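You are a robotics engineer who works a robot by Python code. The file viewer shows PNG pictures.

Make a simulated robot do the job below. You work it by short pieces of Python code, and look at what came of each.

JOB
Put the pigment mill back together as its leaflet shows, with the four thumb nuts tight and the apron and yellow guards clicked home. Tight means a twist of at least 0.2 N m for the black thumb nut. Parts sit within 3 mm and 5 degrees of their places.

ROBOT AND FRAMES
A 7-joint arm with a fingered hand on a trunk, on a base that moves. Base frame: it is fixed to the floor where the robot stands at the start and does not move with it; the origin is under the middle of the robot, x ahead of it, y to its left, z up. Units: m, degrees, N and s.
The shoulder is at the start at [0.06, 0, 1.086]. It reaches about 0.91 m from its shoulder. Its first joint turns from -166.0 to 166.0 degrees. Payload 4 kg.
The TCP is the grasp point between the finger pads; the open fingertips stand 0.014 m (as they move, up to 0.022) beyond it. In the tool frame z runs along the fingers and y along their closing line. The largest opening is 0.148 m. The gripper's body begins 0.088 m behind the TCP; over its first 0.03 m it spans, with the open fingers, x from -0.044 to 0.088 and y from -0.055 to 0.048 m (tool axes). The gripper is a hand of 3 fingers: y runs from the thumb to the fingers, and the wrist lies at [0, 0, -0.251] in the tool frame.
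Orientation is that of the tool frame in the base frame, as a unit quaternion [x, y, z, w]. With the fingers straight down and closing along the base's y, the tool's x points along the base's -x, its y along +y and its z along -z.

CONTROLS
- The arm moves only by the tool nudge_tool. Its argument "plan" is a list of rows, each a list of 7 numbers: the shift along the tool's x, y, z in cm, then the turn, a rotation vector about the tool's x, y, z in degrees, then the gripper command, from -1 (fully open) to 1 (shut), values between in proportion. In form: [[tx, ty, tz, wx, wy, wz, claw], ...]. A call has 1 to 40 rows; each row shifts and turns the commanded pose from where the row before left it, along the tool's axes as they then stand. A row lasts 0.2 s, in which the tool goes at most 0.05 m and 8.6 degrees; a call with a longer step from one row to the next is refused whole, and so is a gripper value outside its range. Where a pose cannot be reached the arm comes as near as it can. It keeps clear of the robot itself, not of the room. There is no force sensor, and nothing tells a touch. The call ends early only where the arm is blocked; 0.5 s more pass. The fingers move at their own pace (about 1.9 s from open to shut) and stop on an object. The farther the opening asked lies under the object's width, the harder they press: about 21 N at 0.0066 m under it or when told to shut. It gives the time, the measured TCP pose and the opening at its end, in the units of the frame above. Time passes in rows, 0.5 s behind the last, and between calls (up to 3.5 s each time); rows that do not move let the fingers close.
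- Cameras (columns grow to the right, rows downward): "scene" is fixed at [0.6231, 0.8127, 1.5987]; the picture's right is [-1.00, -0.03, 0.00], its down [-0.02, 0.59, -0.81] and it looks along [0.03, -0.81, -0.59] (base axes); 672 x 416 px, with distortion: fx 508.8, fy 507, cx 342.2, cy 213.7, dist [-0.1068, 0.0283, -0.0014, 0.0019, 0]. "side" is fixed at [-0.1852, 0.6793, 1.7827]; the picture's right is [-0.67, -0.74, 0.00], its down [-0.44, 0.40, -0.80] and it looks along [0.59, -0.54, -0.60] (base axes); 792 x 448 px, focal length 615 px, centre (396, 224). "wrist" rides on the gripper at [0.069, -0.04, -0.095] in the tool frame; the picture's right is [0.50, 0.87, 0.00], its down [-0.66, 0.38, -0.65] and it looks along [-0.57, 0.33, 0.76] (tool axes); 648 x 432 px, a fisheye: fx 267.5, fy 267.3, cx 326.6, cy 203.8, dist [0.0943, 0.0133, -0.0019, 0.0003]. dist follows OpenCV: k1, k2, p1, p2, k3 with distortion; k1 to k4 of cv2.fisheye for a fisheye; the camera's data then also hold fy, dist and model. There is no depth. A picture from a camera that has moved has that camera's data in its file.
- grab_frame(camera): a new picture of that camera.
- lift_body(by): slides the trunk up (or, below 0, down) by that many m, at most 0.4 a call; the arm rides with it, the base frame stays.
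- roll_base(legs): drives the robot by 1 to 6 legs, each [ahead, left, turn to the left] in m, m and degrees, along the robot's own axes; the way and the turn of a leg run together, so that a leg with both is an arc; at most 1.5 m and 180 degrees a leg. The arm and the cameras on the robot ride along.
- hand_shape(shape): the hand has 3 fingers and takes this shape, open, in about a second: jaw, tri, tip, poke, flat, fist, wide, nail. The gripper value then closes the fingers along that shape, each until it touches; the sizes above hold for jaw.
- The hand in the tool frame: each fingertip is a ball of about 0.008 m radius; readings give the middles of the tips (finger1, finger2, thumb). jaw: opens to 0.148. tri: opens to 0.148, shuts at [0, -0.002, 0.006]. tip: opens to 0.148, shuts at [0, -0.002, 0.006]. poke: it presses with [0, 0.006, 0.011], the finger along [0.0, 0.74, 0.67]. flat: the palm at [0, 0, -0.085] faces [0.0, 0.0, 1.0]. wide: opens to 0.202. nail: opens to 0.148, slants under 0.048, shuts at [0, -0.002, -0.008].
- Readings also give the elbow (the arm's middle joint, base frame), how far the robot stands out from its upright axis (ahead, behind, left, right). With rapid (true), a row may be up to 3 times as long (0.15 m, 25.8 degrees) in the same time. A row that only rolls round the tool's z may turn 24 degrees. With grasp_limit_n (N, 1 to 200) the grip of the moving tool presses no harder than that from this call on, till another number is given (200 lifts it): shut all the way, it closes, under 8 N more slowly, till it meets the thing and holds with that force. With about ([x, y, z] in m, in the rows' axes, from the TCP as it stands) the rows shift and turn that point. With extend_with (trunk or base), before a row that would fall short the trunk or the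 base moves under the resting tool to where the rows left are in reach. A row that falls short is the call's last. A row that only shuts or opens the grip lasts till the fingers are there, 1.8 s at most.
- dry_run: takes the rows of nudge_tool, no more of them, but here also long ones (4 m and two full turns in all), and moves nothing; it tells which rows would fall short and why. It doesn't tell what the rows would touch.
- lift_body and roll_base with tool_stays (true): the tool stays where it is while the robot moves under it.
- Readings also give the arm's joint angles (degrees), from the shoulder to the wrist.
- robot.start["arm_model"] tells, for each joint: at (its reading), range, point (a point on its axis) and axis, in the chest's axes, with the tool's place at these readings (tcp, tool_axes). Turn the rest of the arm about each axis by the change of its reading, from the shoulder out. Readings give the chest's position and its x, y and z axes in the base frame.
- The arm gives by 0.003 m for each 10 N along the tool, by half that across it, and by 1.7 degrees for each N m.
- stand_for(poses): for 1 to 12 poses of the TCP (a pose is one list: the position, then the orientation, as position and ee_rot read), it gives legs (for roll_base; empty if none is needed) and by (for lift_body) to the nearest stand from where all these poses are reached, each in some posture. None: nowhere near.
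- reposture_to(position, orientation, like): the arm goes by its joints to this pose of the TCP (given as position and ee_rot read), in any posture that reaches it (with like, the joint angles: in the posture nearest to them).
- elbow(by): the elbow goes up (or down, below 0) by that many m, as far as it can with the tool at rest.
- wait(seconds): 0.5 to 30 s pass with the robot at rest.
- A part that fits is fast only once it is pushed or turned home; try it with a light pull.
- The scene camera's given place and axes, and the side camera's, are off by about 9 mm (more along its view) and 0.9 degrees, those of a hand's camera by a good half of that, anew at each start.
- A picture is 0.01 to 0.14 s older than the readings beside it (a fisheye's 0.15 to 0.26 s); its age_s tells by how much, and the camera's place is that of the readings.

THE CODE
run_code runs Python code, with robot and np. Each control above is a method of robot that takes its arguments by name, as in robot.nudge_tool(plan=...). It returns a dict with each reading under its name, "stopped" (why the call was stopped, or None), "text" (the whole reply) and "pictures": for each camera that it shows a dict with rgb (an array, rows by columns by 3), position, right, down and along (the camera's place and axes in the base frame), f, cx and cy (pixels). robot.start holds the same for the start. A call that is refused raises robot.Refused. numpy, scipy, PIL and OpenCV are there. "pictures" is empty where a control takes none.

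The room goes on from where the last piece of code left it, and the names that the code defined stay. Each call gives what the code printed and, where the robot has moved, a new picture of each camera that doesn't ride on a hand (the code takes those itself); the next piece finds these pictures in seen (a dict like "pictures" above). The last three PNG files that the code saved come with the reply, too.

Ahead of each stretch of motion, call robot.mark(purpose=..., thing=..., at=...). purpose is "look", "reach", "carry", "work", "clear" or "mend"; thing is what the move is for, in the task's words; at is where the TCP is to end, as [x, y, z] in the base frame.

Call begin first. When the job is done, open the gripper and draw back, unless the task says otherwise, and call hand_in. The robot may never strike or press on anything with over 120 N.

Request:
begin()

```text
The code runs in /workdir/runs/start0.
t: 0.0
position: [0.2841, -0.1939, 1.2055]
ee_rot: [0.0, 1.0, 0.0, 0.0]
width: 0.1478
shape: jaw
fingertips: [[0.0712, 0.0408, 0.0059], [-0.0719, 0.0413, 0.0063], [0.0002, -0.0815, 0.0057]]
joint angles: [4.2, -12.8, -29.4, 101.4, -6.3, 89.7, -122.9]
elbow: [0.0162, -0.0145, 1.4257]
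trunk travel left (down, up): [-0.521, 0.069]
robot x, y, heading: [-0.0023, 0.0026, 0.0]
stands out: [0.367, 0.285, 0.321, 0.285]
chest position: [0.0012, 0.0001, 1.0861]
chest axes: [[1.0, 0.0, 0.0], [0.0, 1.0, 0.0], [0.0, 0.0, 1.0]]
at 0 s; pictures: scene, side
```

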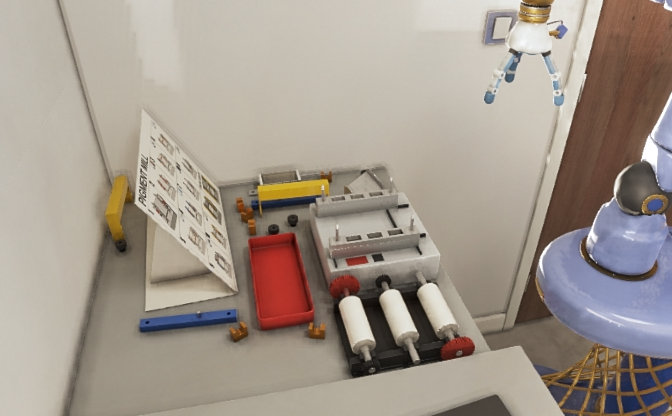

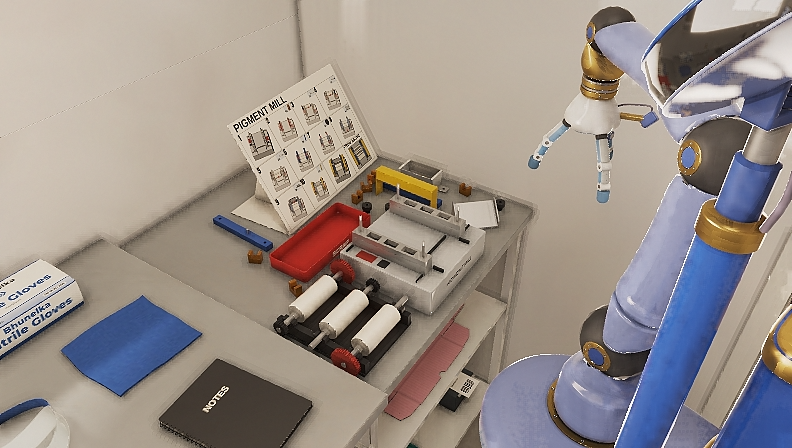

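```python
import numpy as np, cv2
from PIL import Image
print(robot.start.keys())
print(robot.start['arm_model'])
for k,v in robot.start['pictures'].items():
    print(k,{a:b for a,b in v.items() if a!='rgb'})
r=robot.grab_frame(camera='wrist')
print(r['text'])
w=r['pictures']['wrist']
print({a:b for a,b in w.items() if a!='rgb'})
Image.fromarray(w['rgb']).save('w0.png')
def up(img,box,s,name):
    x0,y0,x1,y1=box
    im=cv2.resize(img[y0:y1,x0:x1],None,fx=s,fy=s,interpolation=cv2.INTER_CUBIC)
    Image.fromarray(im).save(name)
up(robot.start['pictures']['scene']['rgb'],(90,90,500,400),3.5,'a.png')
up(robot.start['pictures']['side']['rgb'],(200,50,550,400),4,'b.png')
```

```text
dict_keys(['stopped', 'text', 't', 'position', 'ee_rot', 'width', 'shape', 'fingertips', 'joint angles', 'elbow', 'trunk travel left (down, up)', 'robot x, y, heading', 'stands out', 'chest position', 'chest axes', 'pictures', 'arm_model'])
{'at': [4.15, -12.79, -29.4, 101.41, -6.27, 89.74, -122.93], 'range': [[-164.0, 164.0], [-84.0, 118.0], [-147.0, 147.0], [2.0, 147.0], [-164.0, 164.0], [-115.0, 115.0], [-172.0, 172.0]], 'point': [[0.06, 0.0, -0.1617], [0.06, 0.0, 0.0002], [0.0377, 0.0016, 0.0987], [0.0154, -0.0148, 0.3355], [0.1002, -0.0744, 0.3714], [0.2848, -0.1939, 0.3705], [0.2848, -0.1939, 0.3005]], 'axis': [[0.0, 0.0, -1.0], [0.0724, 0.9974, 0.0], [-0.2208, 0.016, 0.9752], [0.5405, 0.8343, 0.1087], [0.8395, -0.5433, -0.0038], [0.5433, 0.8395, -0.0005], [0.0003, -0.0008, -1.0]], 'slides': [False, False, False, False, False, False, False], 'tcp': [0.2849, -0.1941, 0.1199], 'tool_axes': [[-1.0, -0.0003, -0.0003], [-0.0003, 1.0, -0.0008], [0.0003, -0.0008, -1.0]]}
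scene {'position': array([0.6231, 0.8127, 1.5987]), 'right': array([-0.9995, -0.0331,  0.    ]), 'down': array([-0.0195,  0.5908, -0.8066]), 'along': array([ 0.0267, -0.8062, -0.5911]), 'f': 508.8, 'cx': 342.2, 'cy': 213.7, 'fy': 507.0, 'dist': array([-0.1068,  0.0283, -0.0014,  0.0019,  0.    ]), 'model': 'radial', 'age_s': 0.025}
wrist {'position': array([ 0.2156, -0.2338,  1.3013]), 'right': array([-0.4994,  0.8664, -0.0026]), 'down': array([0.6543, 0.379 , 0.6543]), 'along': array([ 0.5679,  0.3252, -0.7562]), 'f': 267.5, 'cx': 326.6, 'cy': 203.8, 'fy': 267.3, 'dist': array([ 0.0943,  0.0133, -0.0019,  0.0003]), 'model': 'fisheye', 'age_s': 0.198}
side {'position': array([-0.1852,  0.6793,  1.7827]), 'right': array([-0.6714, -0.7411,  0.    ]), 'down': array([-0.4421,  0.4005, -0.8026]), 'along': array([ 0.5948, -0.5388, -0.5965]), 'f': 615.4, 'cx': 396.0, 'cy': 224.0, 'age_s': 0.036}
taken
{'position': array([ 0.2156, -0.2338,  1.3013]), 'right': array([-0.4994,  0.8664, -0.0026]), 'down': array([0.6543, 0.379 , 0.6543]), 'along': array([ 0.5679,  0.3252, -0.7562]), 'f': 267.5, 'cx': 326.6, 'cy': 203.8, 'fy': 267.3, 'dist': array([ 0.0943,  0.0133, -0.0019,  0.0003]), 'model': 'fisheye', 'age_s': 0.198}
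at 0 s; pictures: w0.png, a.png, b.png
```

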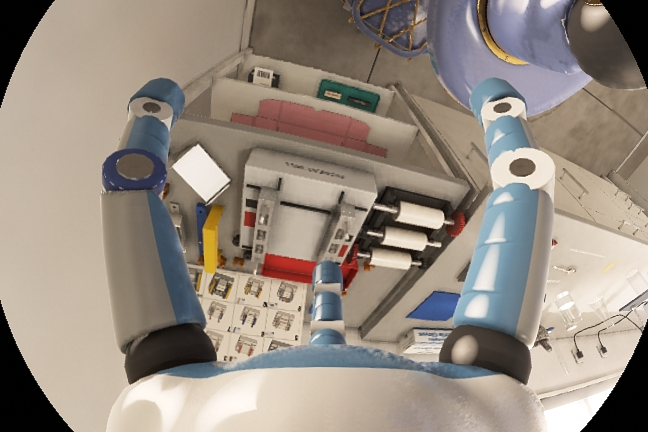

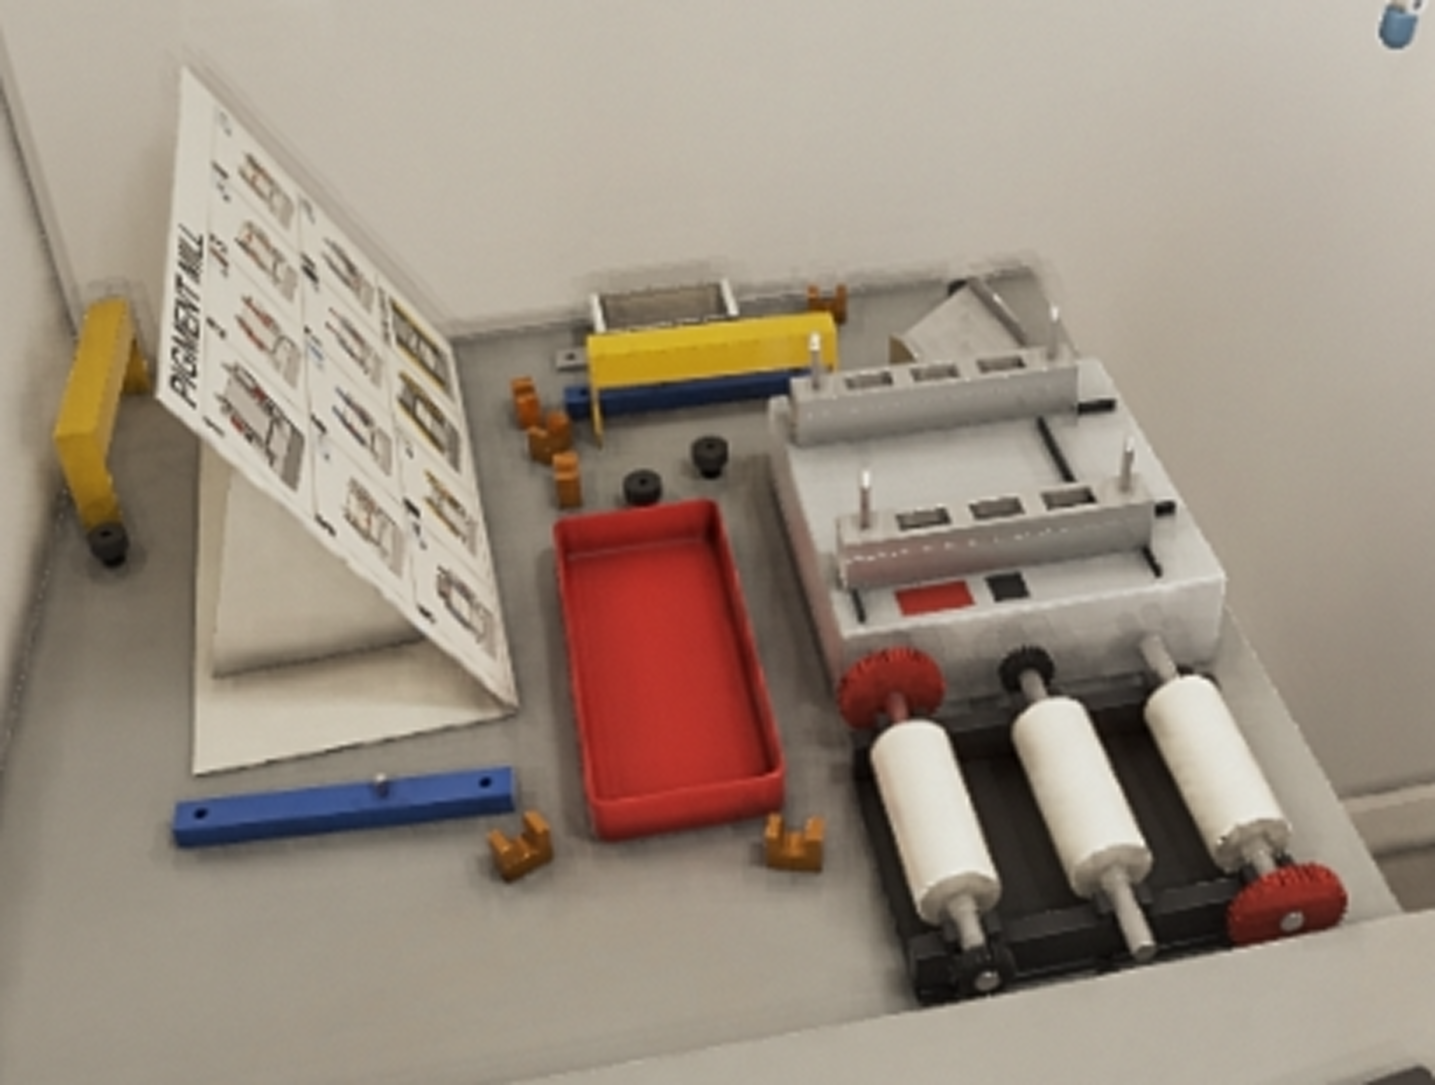

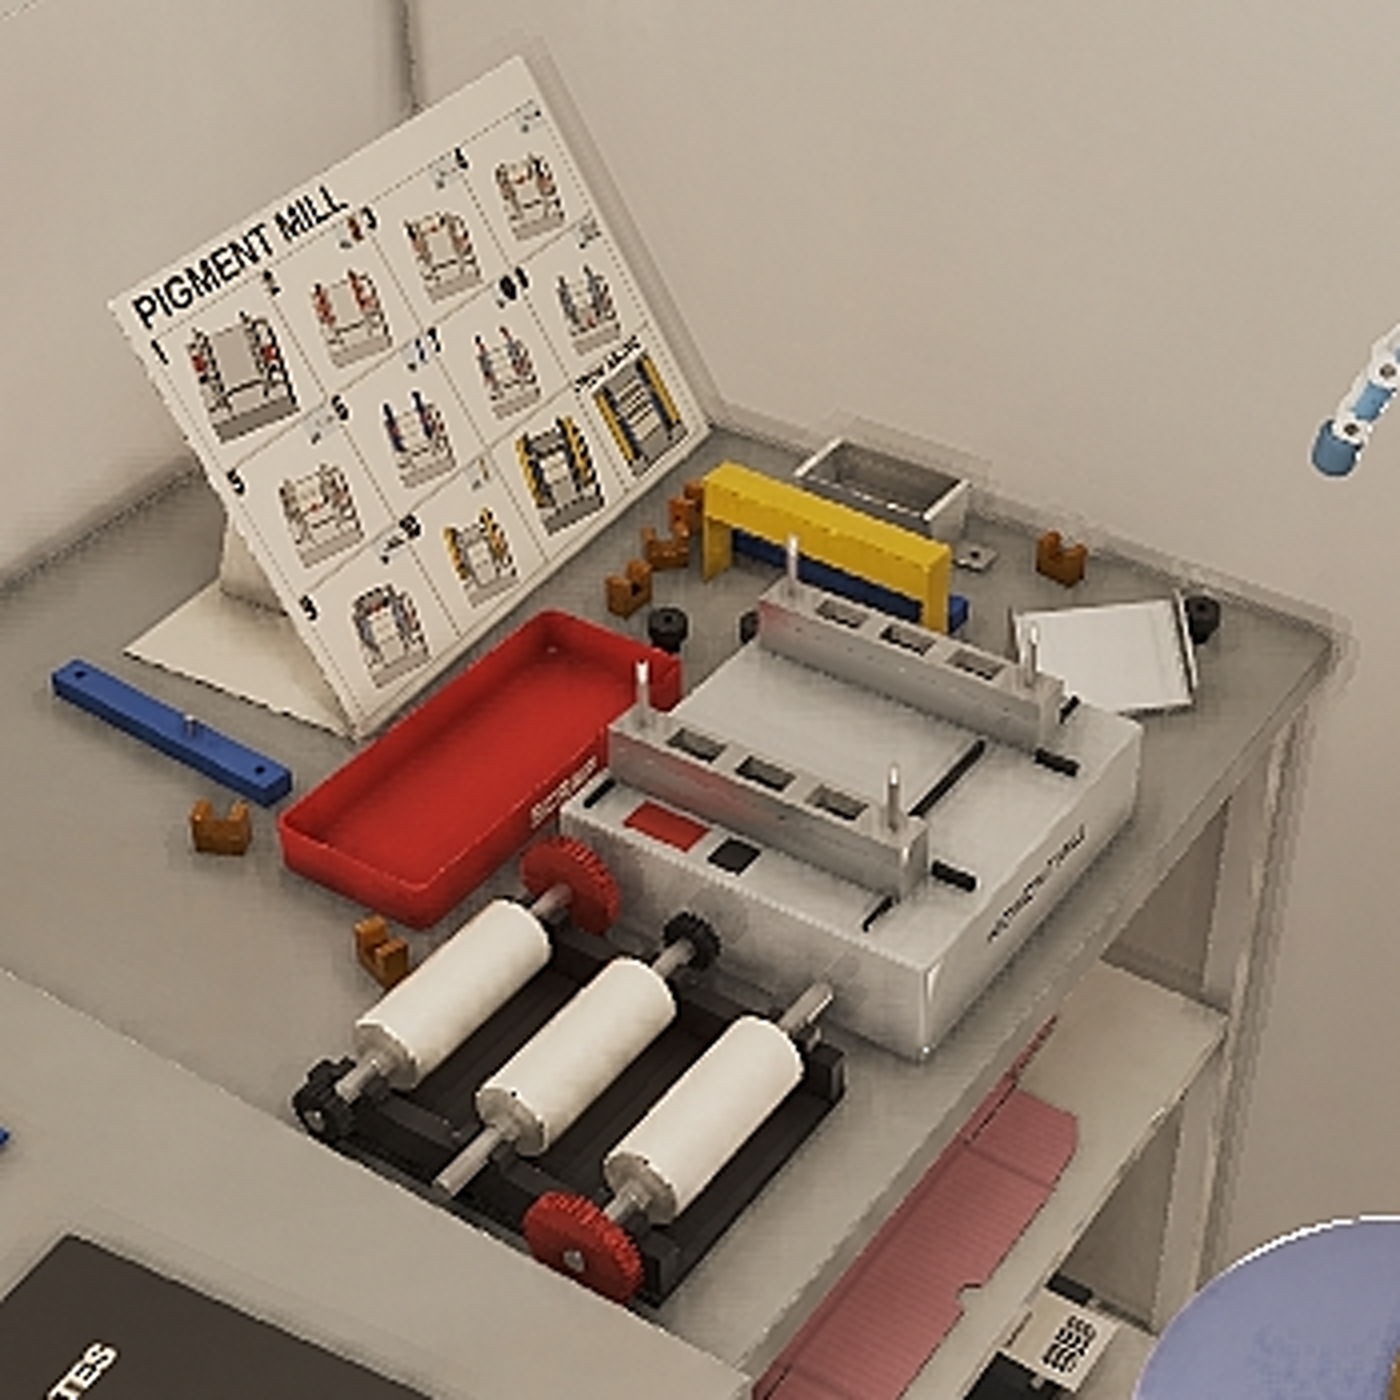

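```python
from scipy.spatial.transform import Rotation as Rot
from scipy.optimize import least_squares
np.set_printoptions(precision=4,suppress=True,linewidth=160)
def camR(c): 
    M=np.array([c['right'],c['down'],c['along']],float)
    u,s,vt=np.linalg.svd(M); return u@vt
def proj(c,P):
    P=np.atleast_2d(np.array(P,float))
    X=(P-c['position'])@camR(c).T
    f=c['f']; fy=c.get('fy',f); m=c.get('model')
    if m=='fisheye':
        r=np.hypot(X[:,0],X[:,1]); th=np.arctan2(r,X[:,2]); k=c['dist']
        td=th*(1+k[0]*th**2+k[1]*th**4+k[2]*th**6+k[3]*th**8)
        x=X[:,0]/np.maximum(r,1e-12)*td; y=X[:,1]/np.maximum(r,1e-12)*td
    else:
        x=X[:,0]/X[:,2]; y=X[:,1]/X[:,2]
        if m=='radial':
            k1,k2,p1,p2,k3=c['dist']; r2=x*x+y*y; d=1+k1*r2+k2*r2**2+k3*r2**3
            x,y=x*d+2*p1*x*y+p2*(r2+2*x*x), y*d+p1*(r2+2*y*y)+2*p2*x*y
    return np.stack([f*x+c['cx'],fy*y+c['cy']],1)
def ray(c,uv):
    uv=np.atleast_2d(np.array(uv,float)); f=c['f']; fy=c.get('fy',f); m=c.get('model')
    x=(uv[:,0]-c['cx'])/f; y=(uv[:,1]-c['cy'])/fy
    if m=='fisheye':
        td=np.hypot(x,y); th=td.copy(); k=c['dist']
        for i in range(20):
            g=th*(1+k[0]*th**2+k[1]*th**4+k[2]*th**6+k[3]*th**8)-td
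            dg=1+3*k[0]*th**2+5*k[1]*th**4+7*k[2]*th**6+9*k[3]*th**8
            th-=g/dg
        s=np.sin(th)/np.maximum(td,1e-12); D=np.stack([x*s,y*s,np.cos(th)],1)
    else:
        if m=='radial':
            k1,k2,p1,p2,k3=c['dist']; x0,y0=x.copy(),y.copy()
            for i in range(30):
                r2=x*x+y*y; d=1+k1*r2+k2*r2**2+k3*r2**3
                x,y=(x0-(2*p1*x*y+p2*(r2+2*x*x)))/d,(y0-(p1*(r2+2*y*y)+2*p2*x*y))/d
        D=np.stack([x,y,np.ones_like(x)],1); D/=np.linalg.norm(D,axis=1)[:,None]
    return D@camR(c)
def tri(obs):
    A=np.zeros((3,3)); b=np.zeros(3)
    for c,uv in obs:
        d=ray(c,uv)[0]; M=np.eye(3)-np.outer(d,d); A+=M; b+=M@c['position']
    P=np.linalg.solve(A,b)
    return P,[np.round(proj(c,P)[0]-uv,1).tolist() for c,uv in obs]
def onz(c,uv,z):
    d=ray(c,uv); t=(z-c['position'][2])/d[:,2]
    P=c['position']+d*t[:,None]
    return P[0] if len(P)==1 else P
SC=robot.start['pictures']['scene']; SD=robot.start['pictures']['side']; W0=w
A=lambda x,y:((x+.5)/3.5-.5+90,(y+.5)/3.5-.5+90)
B=lambda x,y:((x+.5)/4-.5+200,(y+.5)/4-.5+50)
pts={'stud_FL_top':(A(866,472),B(642,662)),'stud_NL_top':(A(1131,436),B(894,766)),'stud_FR':(A(815,335),B(793,537)),'stud_NR':(A(1056,306),B(1034,628)),
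'leafTL':(A(157,400),B(109,303)),'leafTR':(A(184,66),B(520,56)),'leafBL':(A(517,710),B(357,738)),'leafBR':(A(455,340),B(712,430)),
'foot':(A(194,773),B(124,653)),'baseNL':(A(1224,577),B(925,968)),'baseFL':(A(842,633),B(562,808)),'baseNR':(A(1100,360),B(1142,724)),
'barhole1':(A(200,813),B(78,677)),'barhole2':(A(486,782),B(260,770)),'gearN':(A(1292,921),B(573,1259)),'gearF':(A(988,980),B(314,1116)),
'block1':(A(520,848),B(221,830)),'block2':(A(795,843),B(381,953)),'block6':(A(827,303),B(1061,560)),'nut1':(A(642,482),B(667,620)),'tablecorner':(A(1040,265),B(1338,628))}
for k,(a,b) in pts.items():
    print(k,*tri([(SC,a),(SD,b)]))
```

```text
stud_FL_top [0.6613 0.0197 1.0009] [[-1.0, -4.2], [-1.0, 3.8]]
stud_NL_top [ 0.5099 -0.0227  0.997 ] [[-0.9, -3.5], [-1.0, 3.4]]
stud_FR [ 0.6995 -0.1253  0.9984] [[-1.0, -4.2], [-0.9, 4.0]]
stud_NR [ 0.5467 -0.1666  0.9955] [[-0.8, -3.5], [-0.8, 3.5]]
leafTL [1.0021 0.1253 1.119 ] [[-1.6, -5.9], [-0.7, 4.6]]
leafTR [ 1.1339 -0.2685  1.1169] [[-1.6, -5.1], [-0.2, 4.6]]
leafBL [0.8622 0.0836 0.8689] [[-0.8, -3.7], [-1.0, 3.0]]
leafBR [ 0.9903 -0.3113  0.8686] [[-1.0, -3.9], [-0.7, 3.6]]
foot [1.0371 0.1418 0.8678] [[-0.7, -3.6], [-0.9, 2.7]]
baseNL [0.4511 0.0098 0.9183] [[-0.8, -3.2], [-1.0, 3.2]]
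baseFL [0.6728 0.0704 0.9228] [[-0.8, -3.3], [-1.0, 2.9]]
baseNR [ 0.5097 -0.2234  0.9185] [[-0.9, -4.0], [-1.1, 4.2]]
barhole1 [1.0157 0.1836 0.8816] [[-0.7, -3.5], [-0.9, 2.6]]
barhole2 [0.8655 0.1488 0.8775] [[-0.8, -3.7], [-1.1, 2.9]]
gearN [0.4415 0.2463 0.8938] [[-0.7, -2.3], [-1.0, 2.0]]
gearF [0.5924 0.2881 0.8992] [[-0.7, -3.0], [-1.2, 2.3]]
block1 [0.8383 0.1927 0.8739] [[-0.7, -3.4], [-1.1, 2.6]]
block2 [0.6926 0.1826 0.8724] [[-0.7, -3.0], [-1.0, 2.4]]
block6 [ 0.7095 -0.3773  0.8651] [[-0.8, -3.6], [-0.8, 3.7]]
nut1 [ 0.818  -0.1244  0.8792] [[-0.9, -3.9], [-0.9, 3.6]]
tablecorner [ 0.5397 -0.4567  0.8581] [[-0.9, -4.1], [-1.1, 4.5]]
at 0 s; pictures: none, as the robot has not moved
```

```python
for k,p in {'nutfar':(110,562),'guard_near':(100,535),'guard_far':(140,392),'wall1':(0,770),'wall2':(70,500)}.items():
    print(k,onz(SC,A(*p),0.86))
print('edge',onz(SD,[B(1338,635),B(750,1390),B(715,425)],0.86))
def ortho(c,z,x0,x1,y0,y1,res,name=None):
    xs=np.arange(x1,x0,-res); ys=np.arange(y1,y0,-res)
    X,Y=np.meshgrid(xs,ys,indexing='ij')
    uv=proj(c,np.stack([X.ravel(),Y.ravel(),np.full(X.size,z)],1)).astype(np.float32)
    im=cv2.remap(c['rgb'],uv[:,0].reshape(X.shape),uv[:,1].reshape(X.shape),cv2.INTER_CUBIC)
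    for x in np.arange(np.ceil(x0*10)/10,x1,0.1):
        r_=int(round((x1-x)/res)); cv2.line(im,(0,r_),(im.shape[1],r_),(0,255,0),1); cv2.putText(im,'%.1f'%x,(2,r_-2),0,0.5,(0,0,255),1)
    for y in np.arange(np.ceil(y0*10)/10,y1,0.1):
        c_=int(round((y1-y)/res)); cv2.line(im,(c_,0),(c_,im.shape[0]),(0,255,0),1); cv2.putText(im,'%.1f'%y,(c_+2,12),0,0.5,(0,0,255),1)
    if name: Image.fromarray(im).save(name)
    return im
ortho(SC,0.86,0.2,1.35,-0.6,0.6,0.001,'a.png');ortho(SD,0.86,0.2,1.35,-0.6,0.6,0.001,'b.png');ortho(W0,0.86,0.2,1.35,-0.6,0.6,0.001,'c.png')
```

```text
nutfar [ 1.1566 -0.0361  0.86  ]
guard_near [ 1.1743 -0.0632  0.86  ]
guard_far [ 1.2092 -0.229   0.86  ]
wall1 [1.1517 0.1487 0.86  ]
wall2 [ 1.2104 -0.0994  0.86  ]
edge [[ 0.544  -0.4663  0.86  ]
 [ 0.3535  0.2131  0.86  ]
 [ 1.0198 -0.342   0.86  ]]
at 0 s; pictures: a.png, b.png, c.png
```

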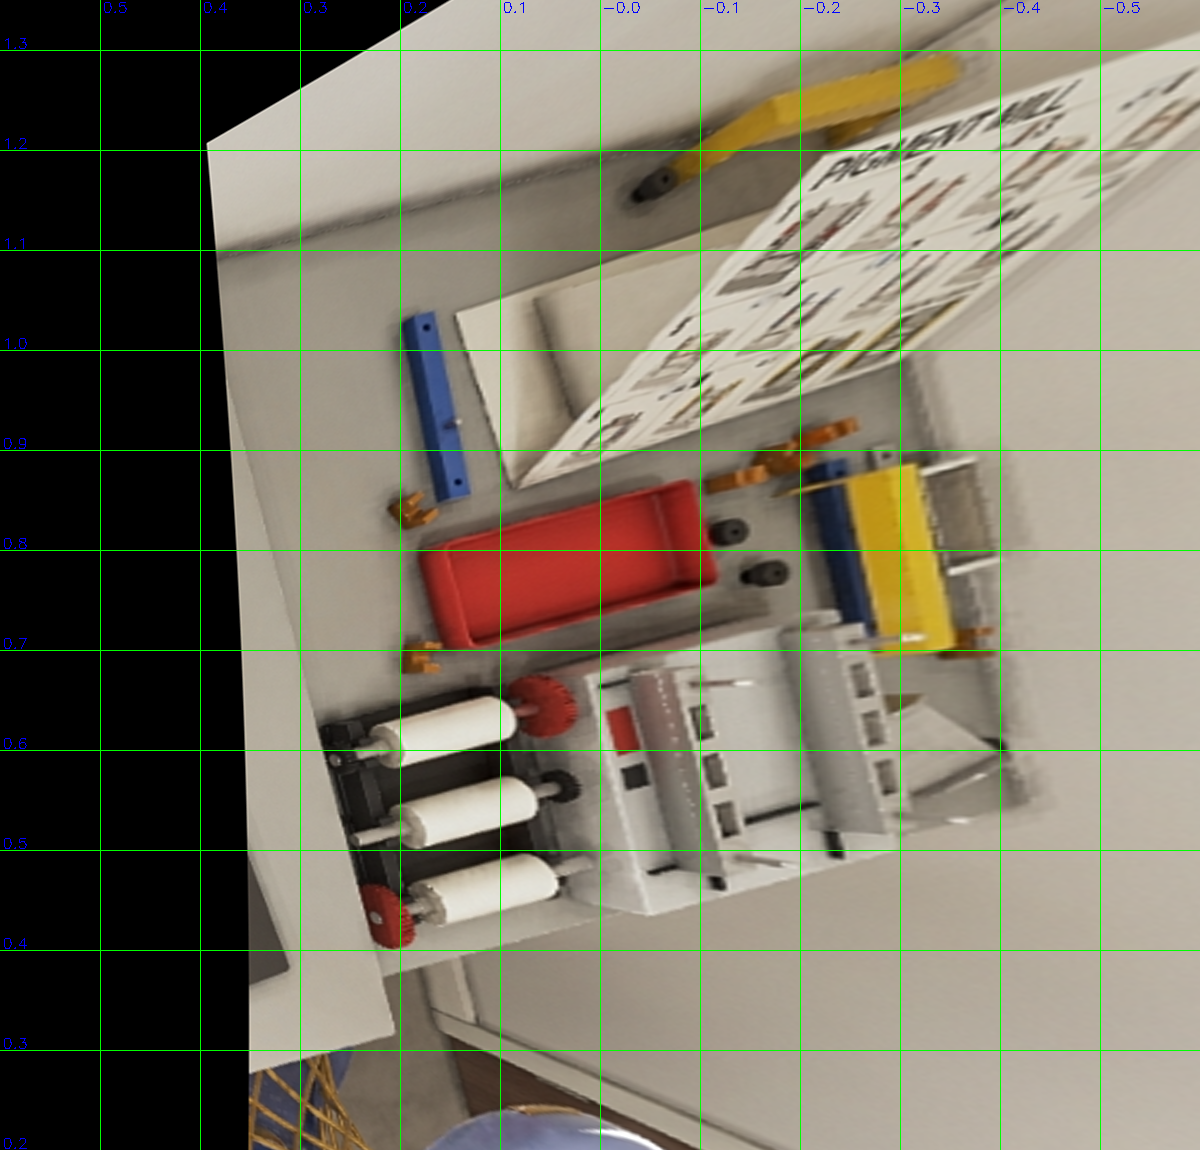

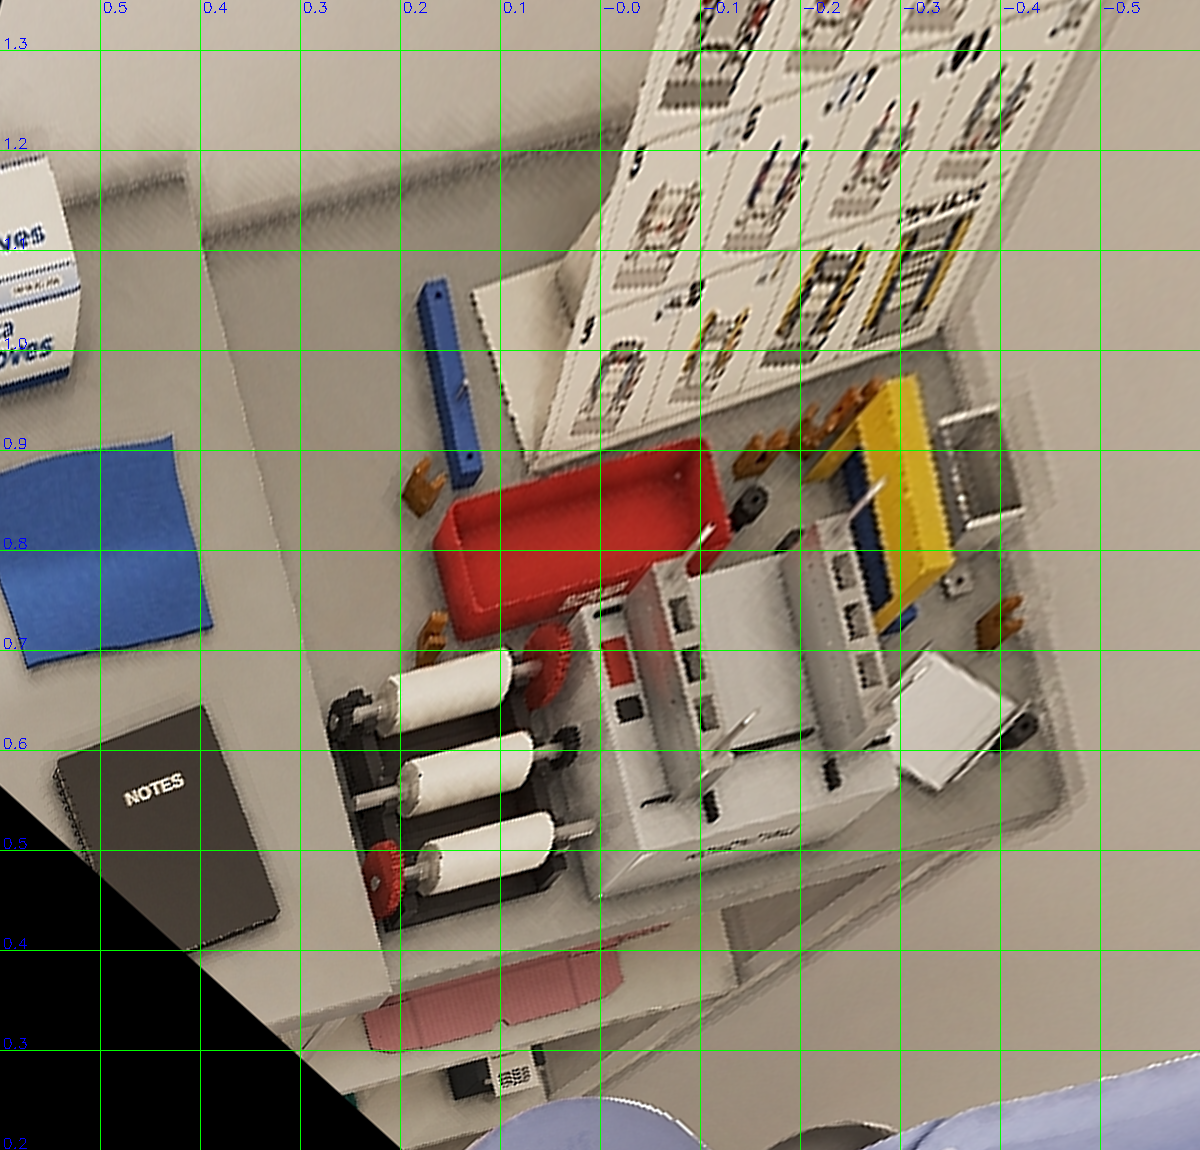

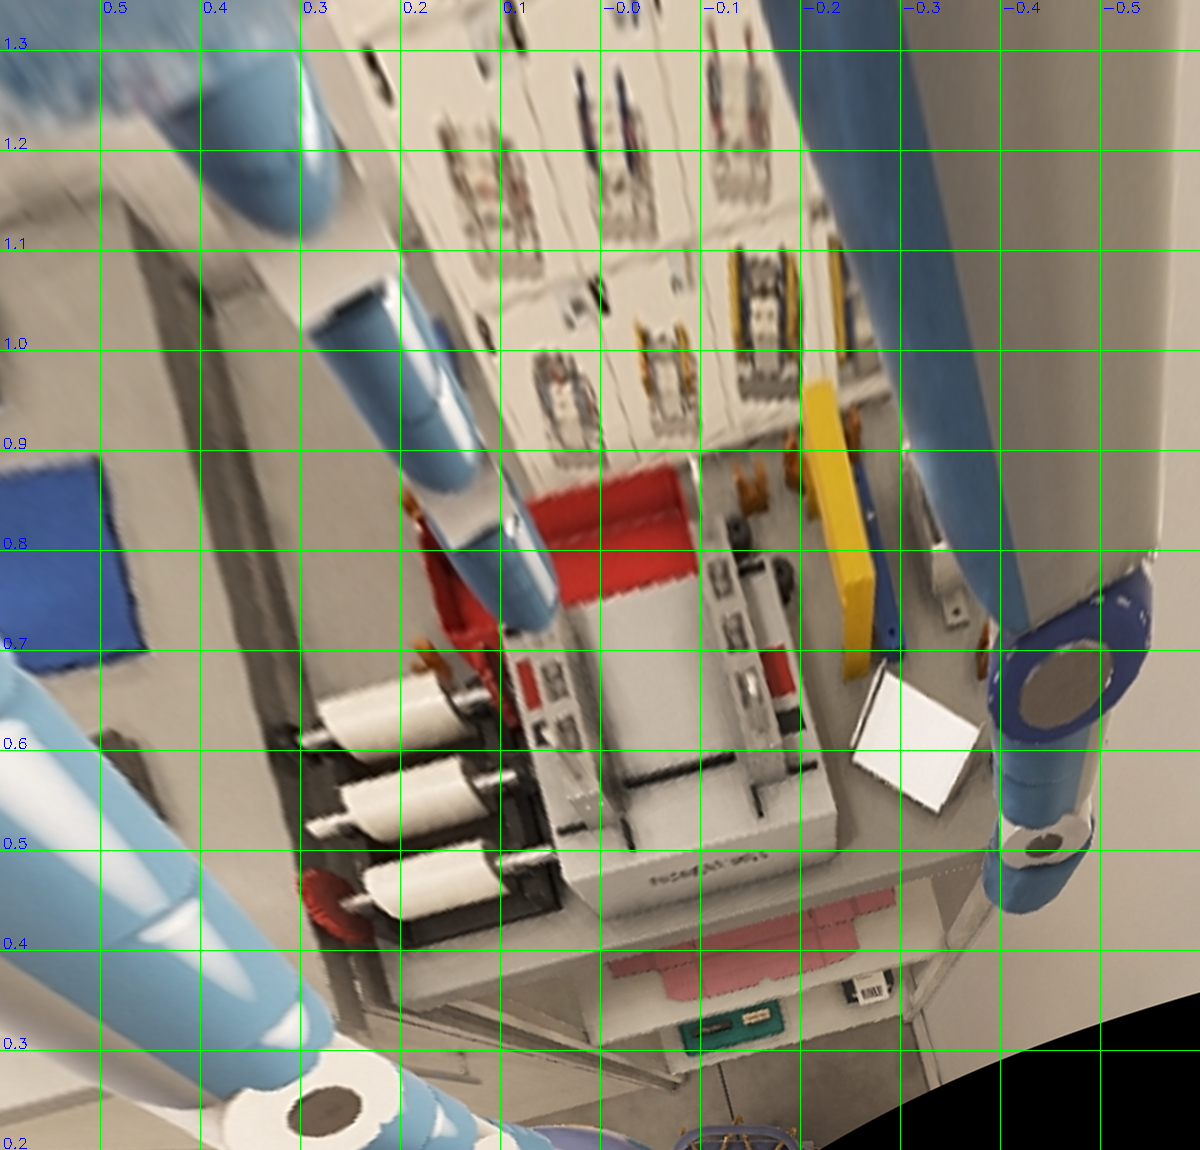

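```python
up(SC['rgb'],(440,0,672,416),3,'a.png')
up(SD['rgb'],(360,0,792,448),2.6,'b.png')
up(SC['rgb'],(80,150,180,290),8,'c.png')
for p in [[1.157,-0.036,0.88],[1.19,-0.15,0.93],[0.94,0.165,0.875],[0.86,-0.2,0.875]]:
    print(p,robot.stand_for(poses=[p+[0,1,0,0]]))
```

```text
[1.157, -0.036, 0.88] {'stopped': None, 'text': 'legs: None\nby: None', 'legs': None, 'by': None, 'pictures': {}}
[1.19, -0.15, 0.93] {'stopped': None, 'text': 'legs: None\nby: None', 'legs': None, 'by': None, 'pictures': {}}
[0.94, 0.165, 0.875] {'stopped': None, 'text': 'legs: None\nby: None', 'legs': None, 'by': None, 'pictures': {}}
[0.86, -0.2, 0.875] {'stopped': None, 'text': 'legs: None\nby: None', 'legs': None, 'by': None, 'pictures': {}}
at 0 s; pictures: scene, side, a.png, b.png, c.png
```

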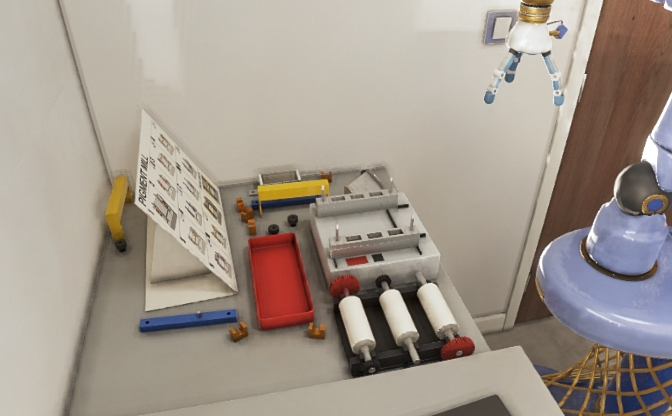

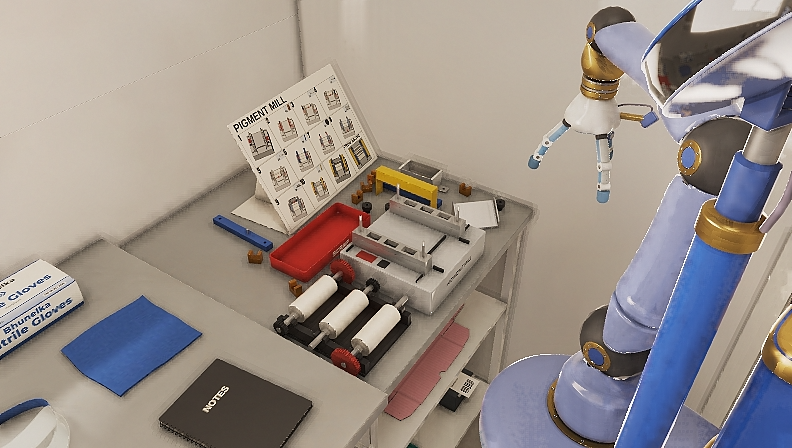

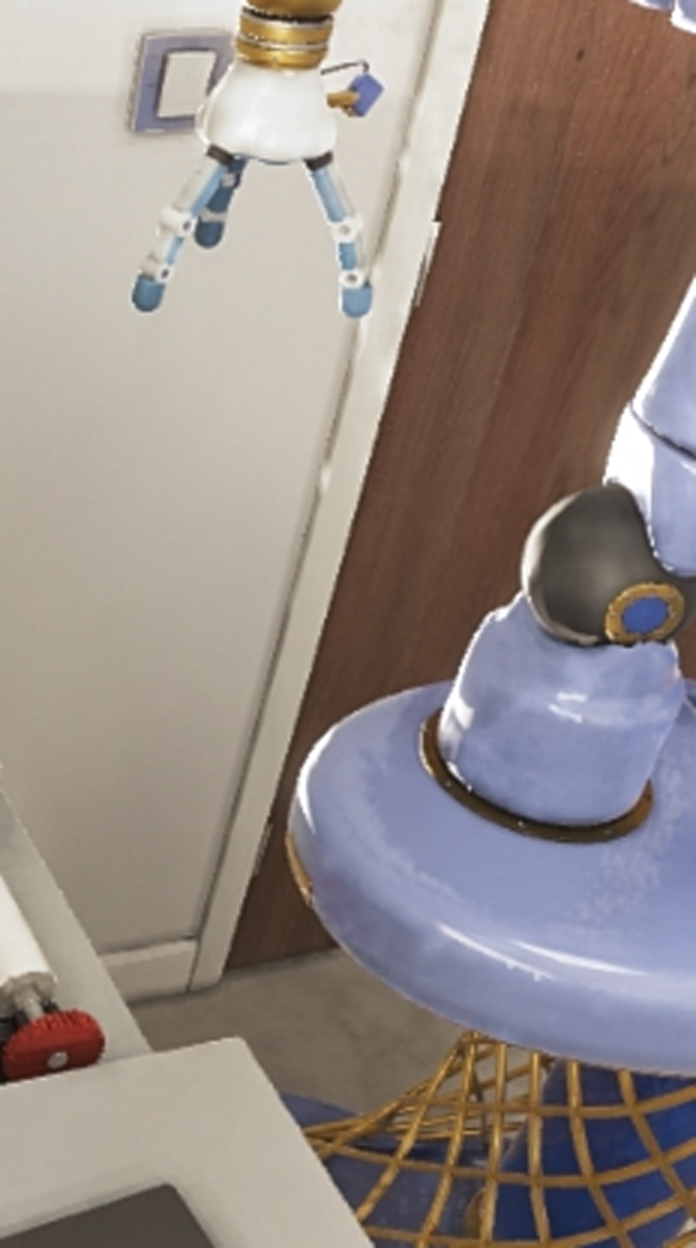

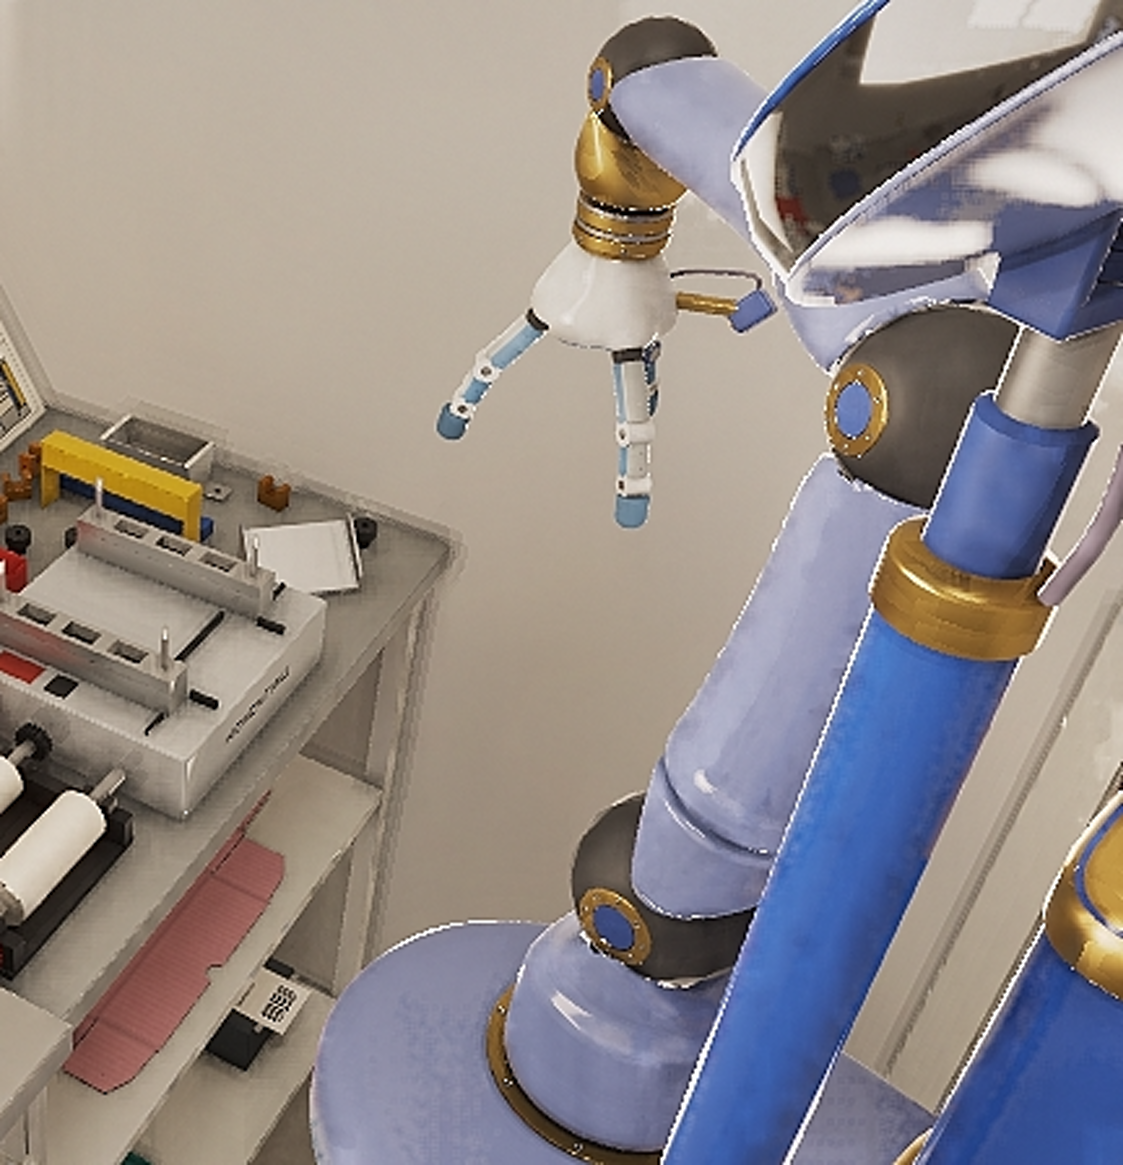

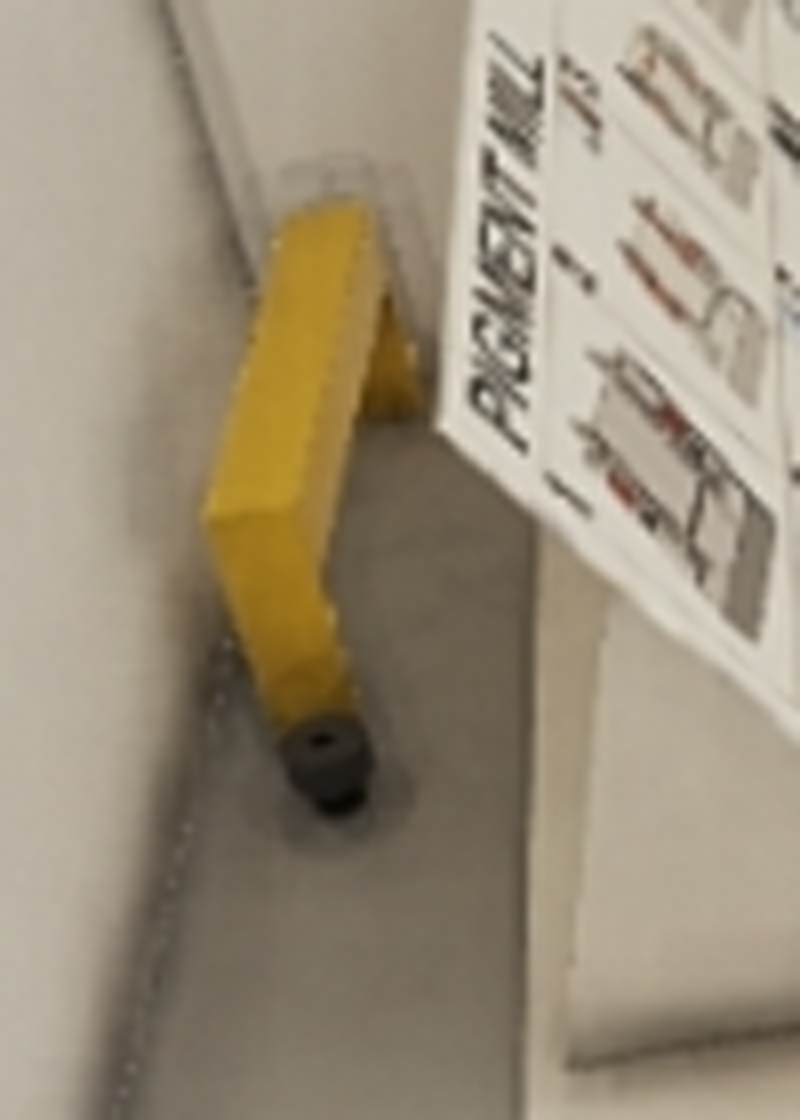

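```python
def Rdown(yaw,tilt=0,tdir=0):
    R=Rot.from_euler('z',yaw,degrees=True)*Rot.from_quat([0,1,0,0])
    ax=np.array([np.sin(np.radians(tdir)),-np.cos(np.radians(tdir)),0])
    return Rot.from_rotvec(ax*np.radians(tilt))*R
for x in [0.7,0.74,0.78,0.8,0.82,0.84,0.86]:
    print(x,robot.stand_for(poses=[[x,-0.1,0.875,0,1,0,0]])['text'].replace('\n',' '))
for t in [30,45,60,75,90]:
    for p in [[0.86,-0.2,0.875],[0.94,0.165,0.875],[1.157,-0.036,0.88],[1.18,-0.1,0.93]]:
        print(t,p,robot.stand_for(poses=[p+list(Rdown(0,t).as_quat())])['text'].replace('\n',' '))
up(W0['rgb'],(150,0,648,220),3,'a.png')
```

```text
0.7 legs: [[0.15, -0.075, 0.0]] by: 0.0
0.74 legs: [[0.15, -0.075, 0.0]] by: 0.0
0.78 legs: [[0.15, -0.075, 0.0]] by: 0.0
0.8 legs: [[0.15, -0.075, 0.0]] by: 0.0
0.82 legs: [[0.15, -0.075, 0.0]] by: 0.0
0.84 legs: None by: None
0.86 legs: None by: None
30 [0.86, -0.2, 0.875] legs: [[0.15, -0.15, 0.0]] by: 0.0
30 [0.94, 0.165, 0.875] legs: None by: None
30 [1.157, -0.036, 0.88] legs: None by: None
30 [1.18, -0.1, 0.93] legs: None by: None
45 [0.86, -0.2, 0.875] legs: [[0.15, -0.075, 0.0]] by: 0.0
45 [0.94, 0.165, 0.875] legs: [[0.15, -0.075, 0.0]] by: 0.0
45 [1.157, -0.036, 0.88] legs: None by: None
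45 [1.18, -0.1, 0.93] legs: None by: None
60 [0.86, -0.2, 0.875] legs: [[0.075, -0.075, 0.0]] by: 0.0
60 [0.94, 0.165, 0.875] legs: [[0.15, -0.075, 0.0]] by: -0.1
60 [1.157, -0.036, 0.88] legs: None by: None
60 [1.18, -0.1, 0.93] legs: None by: None
75 [0.86, -0.2, 0.875] legs: [[0.075, -0.075, 0.0]] by: 0.0
75 [0.94, 0.165, 0.875] legs: [[0.15, -0.075, 0.0]] by: -0.1
75 [1.157, -0.036, 0.88] legs: None by: None
75 [1.18, -0.1, 0.93] legs: None by: None
90 [0.86, -0.2, 0.875] legs: [[0.075, 0.0, 0.0]] by: -0.1
90 [0.94, 0.165, 0.875] legs: [[0.15, -0.075, 0.0]] by: -0.2
90 [1.157, -0.036, 0.88] legs: None by: None
90 [1.18, -0.1, 0.93] legs: None by: None
at 0 s; pictures: scene, side, a.png
```

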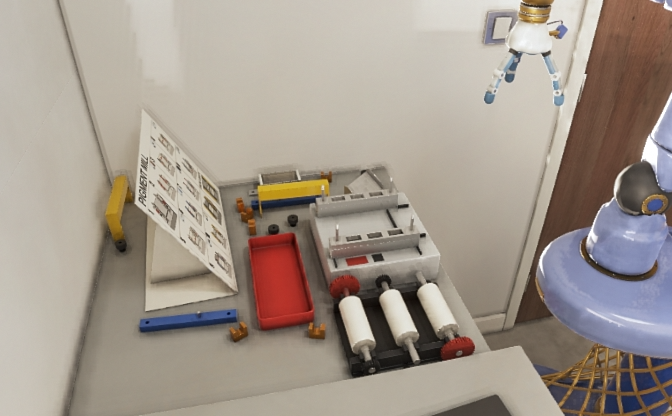

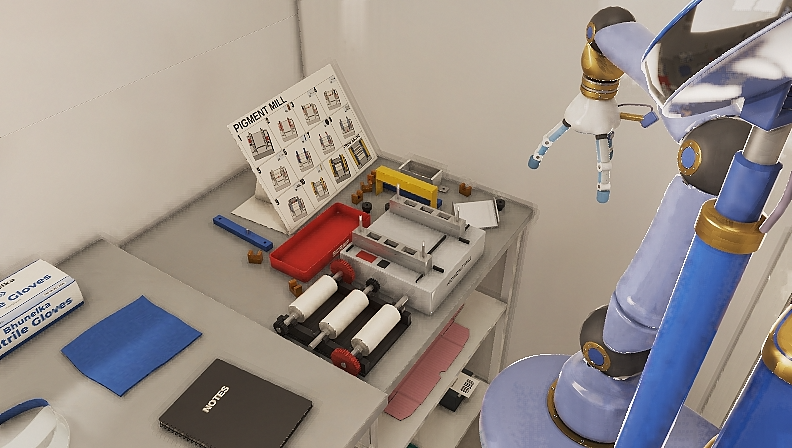

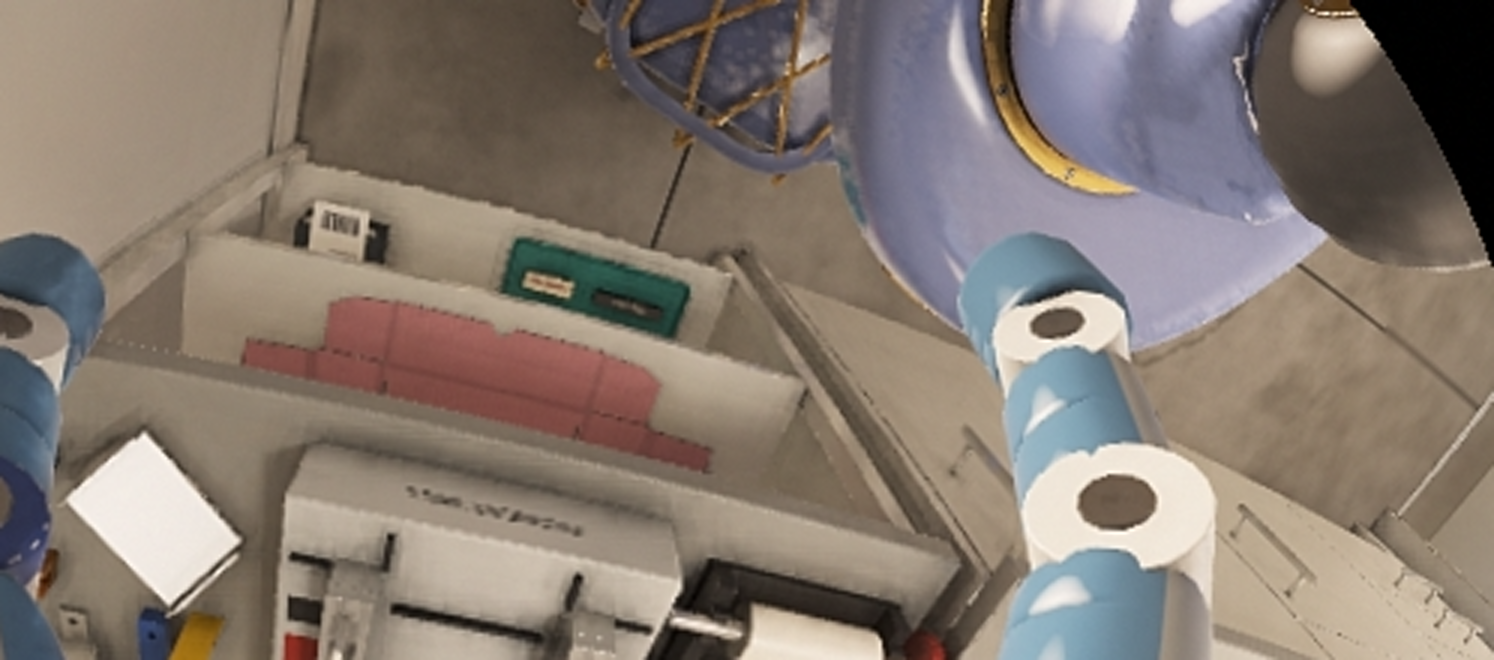

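```python
TH=np.radians(15.6); U=np.array([np.cos(TH),np.sin(TH),0]); V=np.array([-np.sin(TH),np.cos(TH),0])
def uv(P): P=np.array(P); return np.stack([P@U,P@V,P[...,2]],-1)
C=lambda x,y:((x+.5)/3-.5+150,(y+.5)/3-.5)
P,e=tri([(SD,B(1225,1018)),(W0,C(229,233))]); print(uv(P),e)
P,e=tri([(SD,B(925,968)),(W0,C(683,570))]); print('baseNL',uv(P),e)
P,e=tri([(SD,B(922,1057)),(W0,C(668,517))]); print('baseNL bottom',uv(P),e)
for z in [0,0.1,0.2]:
    print(z,uv(onz(W0,[C(305,160),C(728,270),C(300,148),C(735,255)],z)))
for z in [0.1,0.2,0.3]:
    Q=onz(W0,[C(600,20),C(612,70),C(680,130),C(740,165),C(780,175),C(830,160)],z); print(z,Q,np.hypot(Q[:,0],Q[:,1]))
for z in [0.85,0.9]:
    Q=onz(W0,[C(835,50),C(835,150),C(870,250),C(940,320),C(1150,350),C(1250,300)],z); print(z,Q,np.hypot(Q[:,0],Q[:,1]))
ortho(W0,0.1,-0.2,0.8,-0.7,0.6,0.0013,'a.png');
```

```text
[ 0.3937 -0.5055  0.5818] [[4.1, 2.8], [-0.7, 4.9]]
baseNL [ 0.4281 -0.1174  0.914 ] [[4.1, 4.7], [-2.2, 6.3]]
baseNL bottom [ 0.4286 -0.1181  0.8518] [[3.6, 3.9], [-1.7, 5.1]]
0 [[ 0.4305 -0.5723  0.    ]
 [ 0.4387  0.1213  0.    ]
 [ 0.4134 -0.5825  0.    ]
 [ 0.4115  0.1232  0.    ]]
0.1 [[ 0.4085 -0.5501  0.1   ]
 [ 0.4161  0.0902  0.1   ]
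 [ 0.3928 -0.5595  0.1   ]
 [ 0.391   0.0919  0.1   ]]
0.2 [[ 0.3865 -0.5279  0.2   ]
 [ 0.3935  0.0591  0.2   ]
 [ 0.3722 -0.5365  0.2   ]
 [ 0.3705  0.0607  0.2   ]]
0.1 [[ 0.1807 -0.1526  0.1   ]
 [ 0.2282 -0.1042  0.1   ]
 [ 0.2467  0.0195  0.1   ]
 [ 0.2401  0.1198  0.1   ]
 [ 0.2188  0.1773  0.1   ]
 [ 0.1591  0.2252  0.1   ]] [0.2365 0.2509 0.2474 0.2683 0.2816 0.2757]
0.2 [[ 0.1836 -0.1593  0.2   ]
 [ 0.2271 -0.115   0.2   ]
 [ 0.2441 -0.0016  0.2   ]
 [ 0.238   0.0904  0.2   ]
 [ 0.2185  0.1431  0.2   ]
 [ 0.1638  0.187   0.2   ]] [0.2431 0.2546 0.2441 0.2546 0.2612 0.2486]
0.3 [[ 0.1865 -0.1661  0.3   ]
 [ 0.2261 -0.1258  0.3   ]
 [ 0.2415 -0.0227  0.3   ]
 [ 0.236   0.0609  0.3   ]
 [ 0.2182  0.1089  0.3   ]
 [ 0.1685  0.1488  0.3   ]] [0.2498 0.2587 0.2426 0.2437 0.2439 0.2248]
0.85 [[ 0.1476 -0.0951  0.85  ]
 [ 0.1885 -0.0625  0.85  ]
 [ 0.2199 -0.0089  0.85  ]
 [ 0.2261  0.058   0.85  ]
 [ 0.1483  0.201   0.85  ]
 [ 0.0746  0.2379  0.85  ]] [0.1756 0.1986 0.2201 0.2335 0.2498 0.2493]
0.9 [[ 0.1552 -0.1105  0.9   ]
 [ 0.1915 -0.0815  0.9   ]
 [ 0.2194 -0.0338  0.9   ]
 [ 0.225   0.0256  0.9   ]
 [ 0.1558  0.1529  0.9   ]
 [ 0.0903  0.1856  0.9   ]] [0.1905 0.2081 0.222  0.2264 0.2183 0.2064]
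at 0 s; pictures: a.png
```

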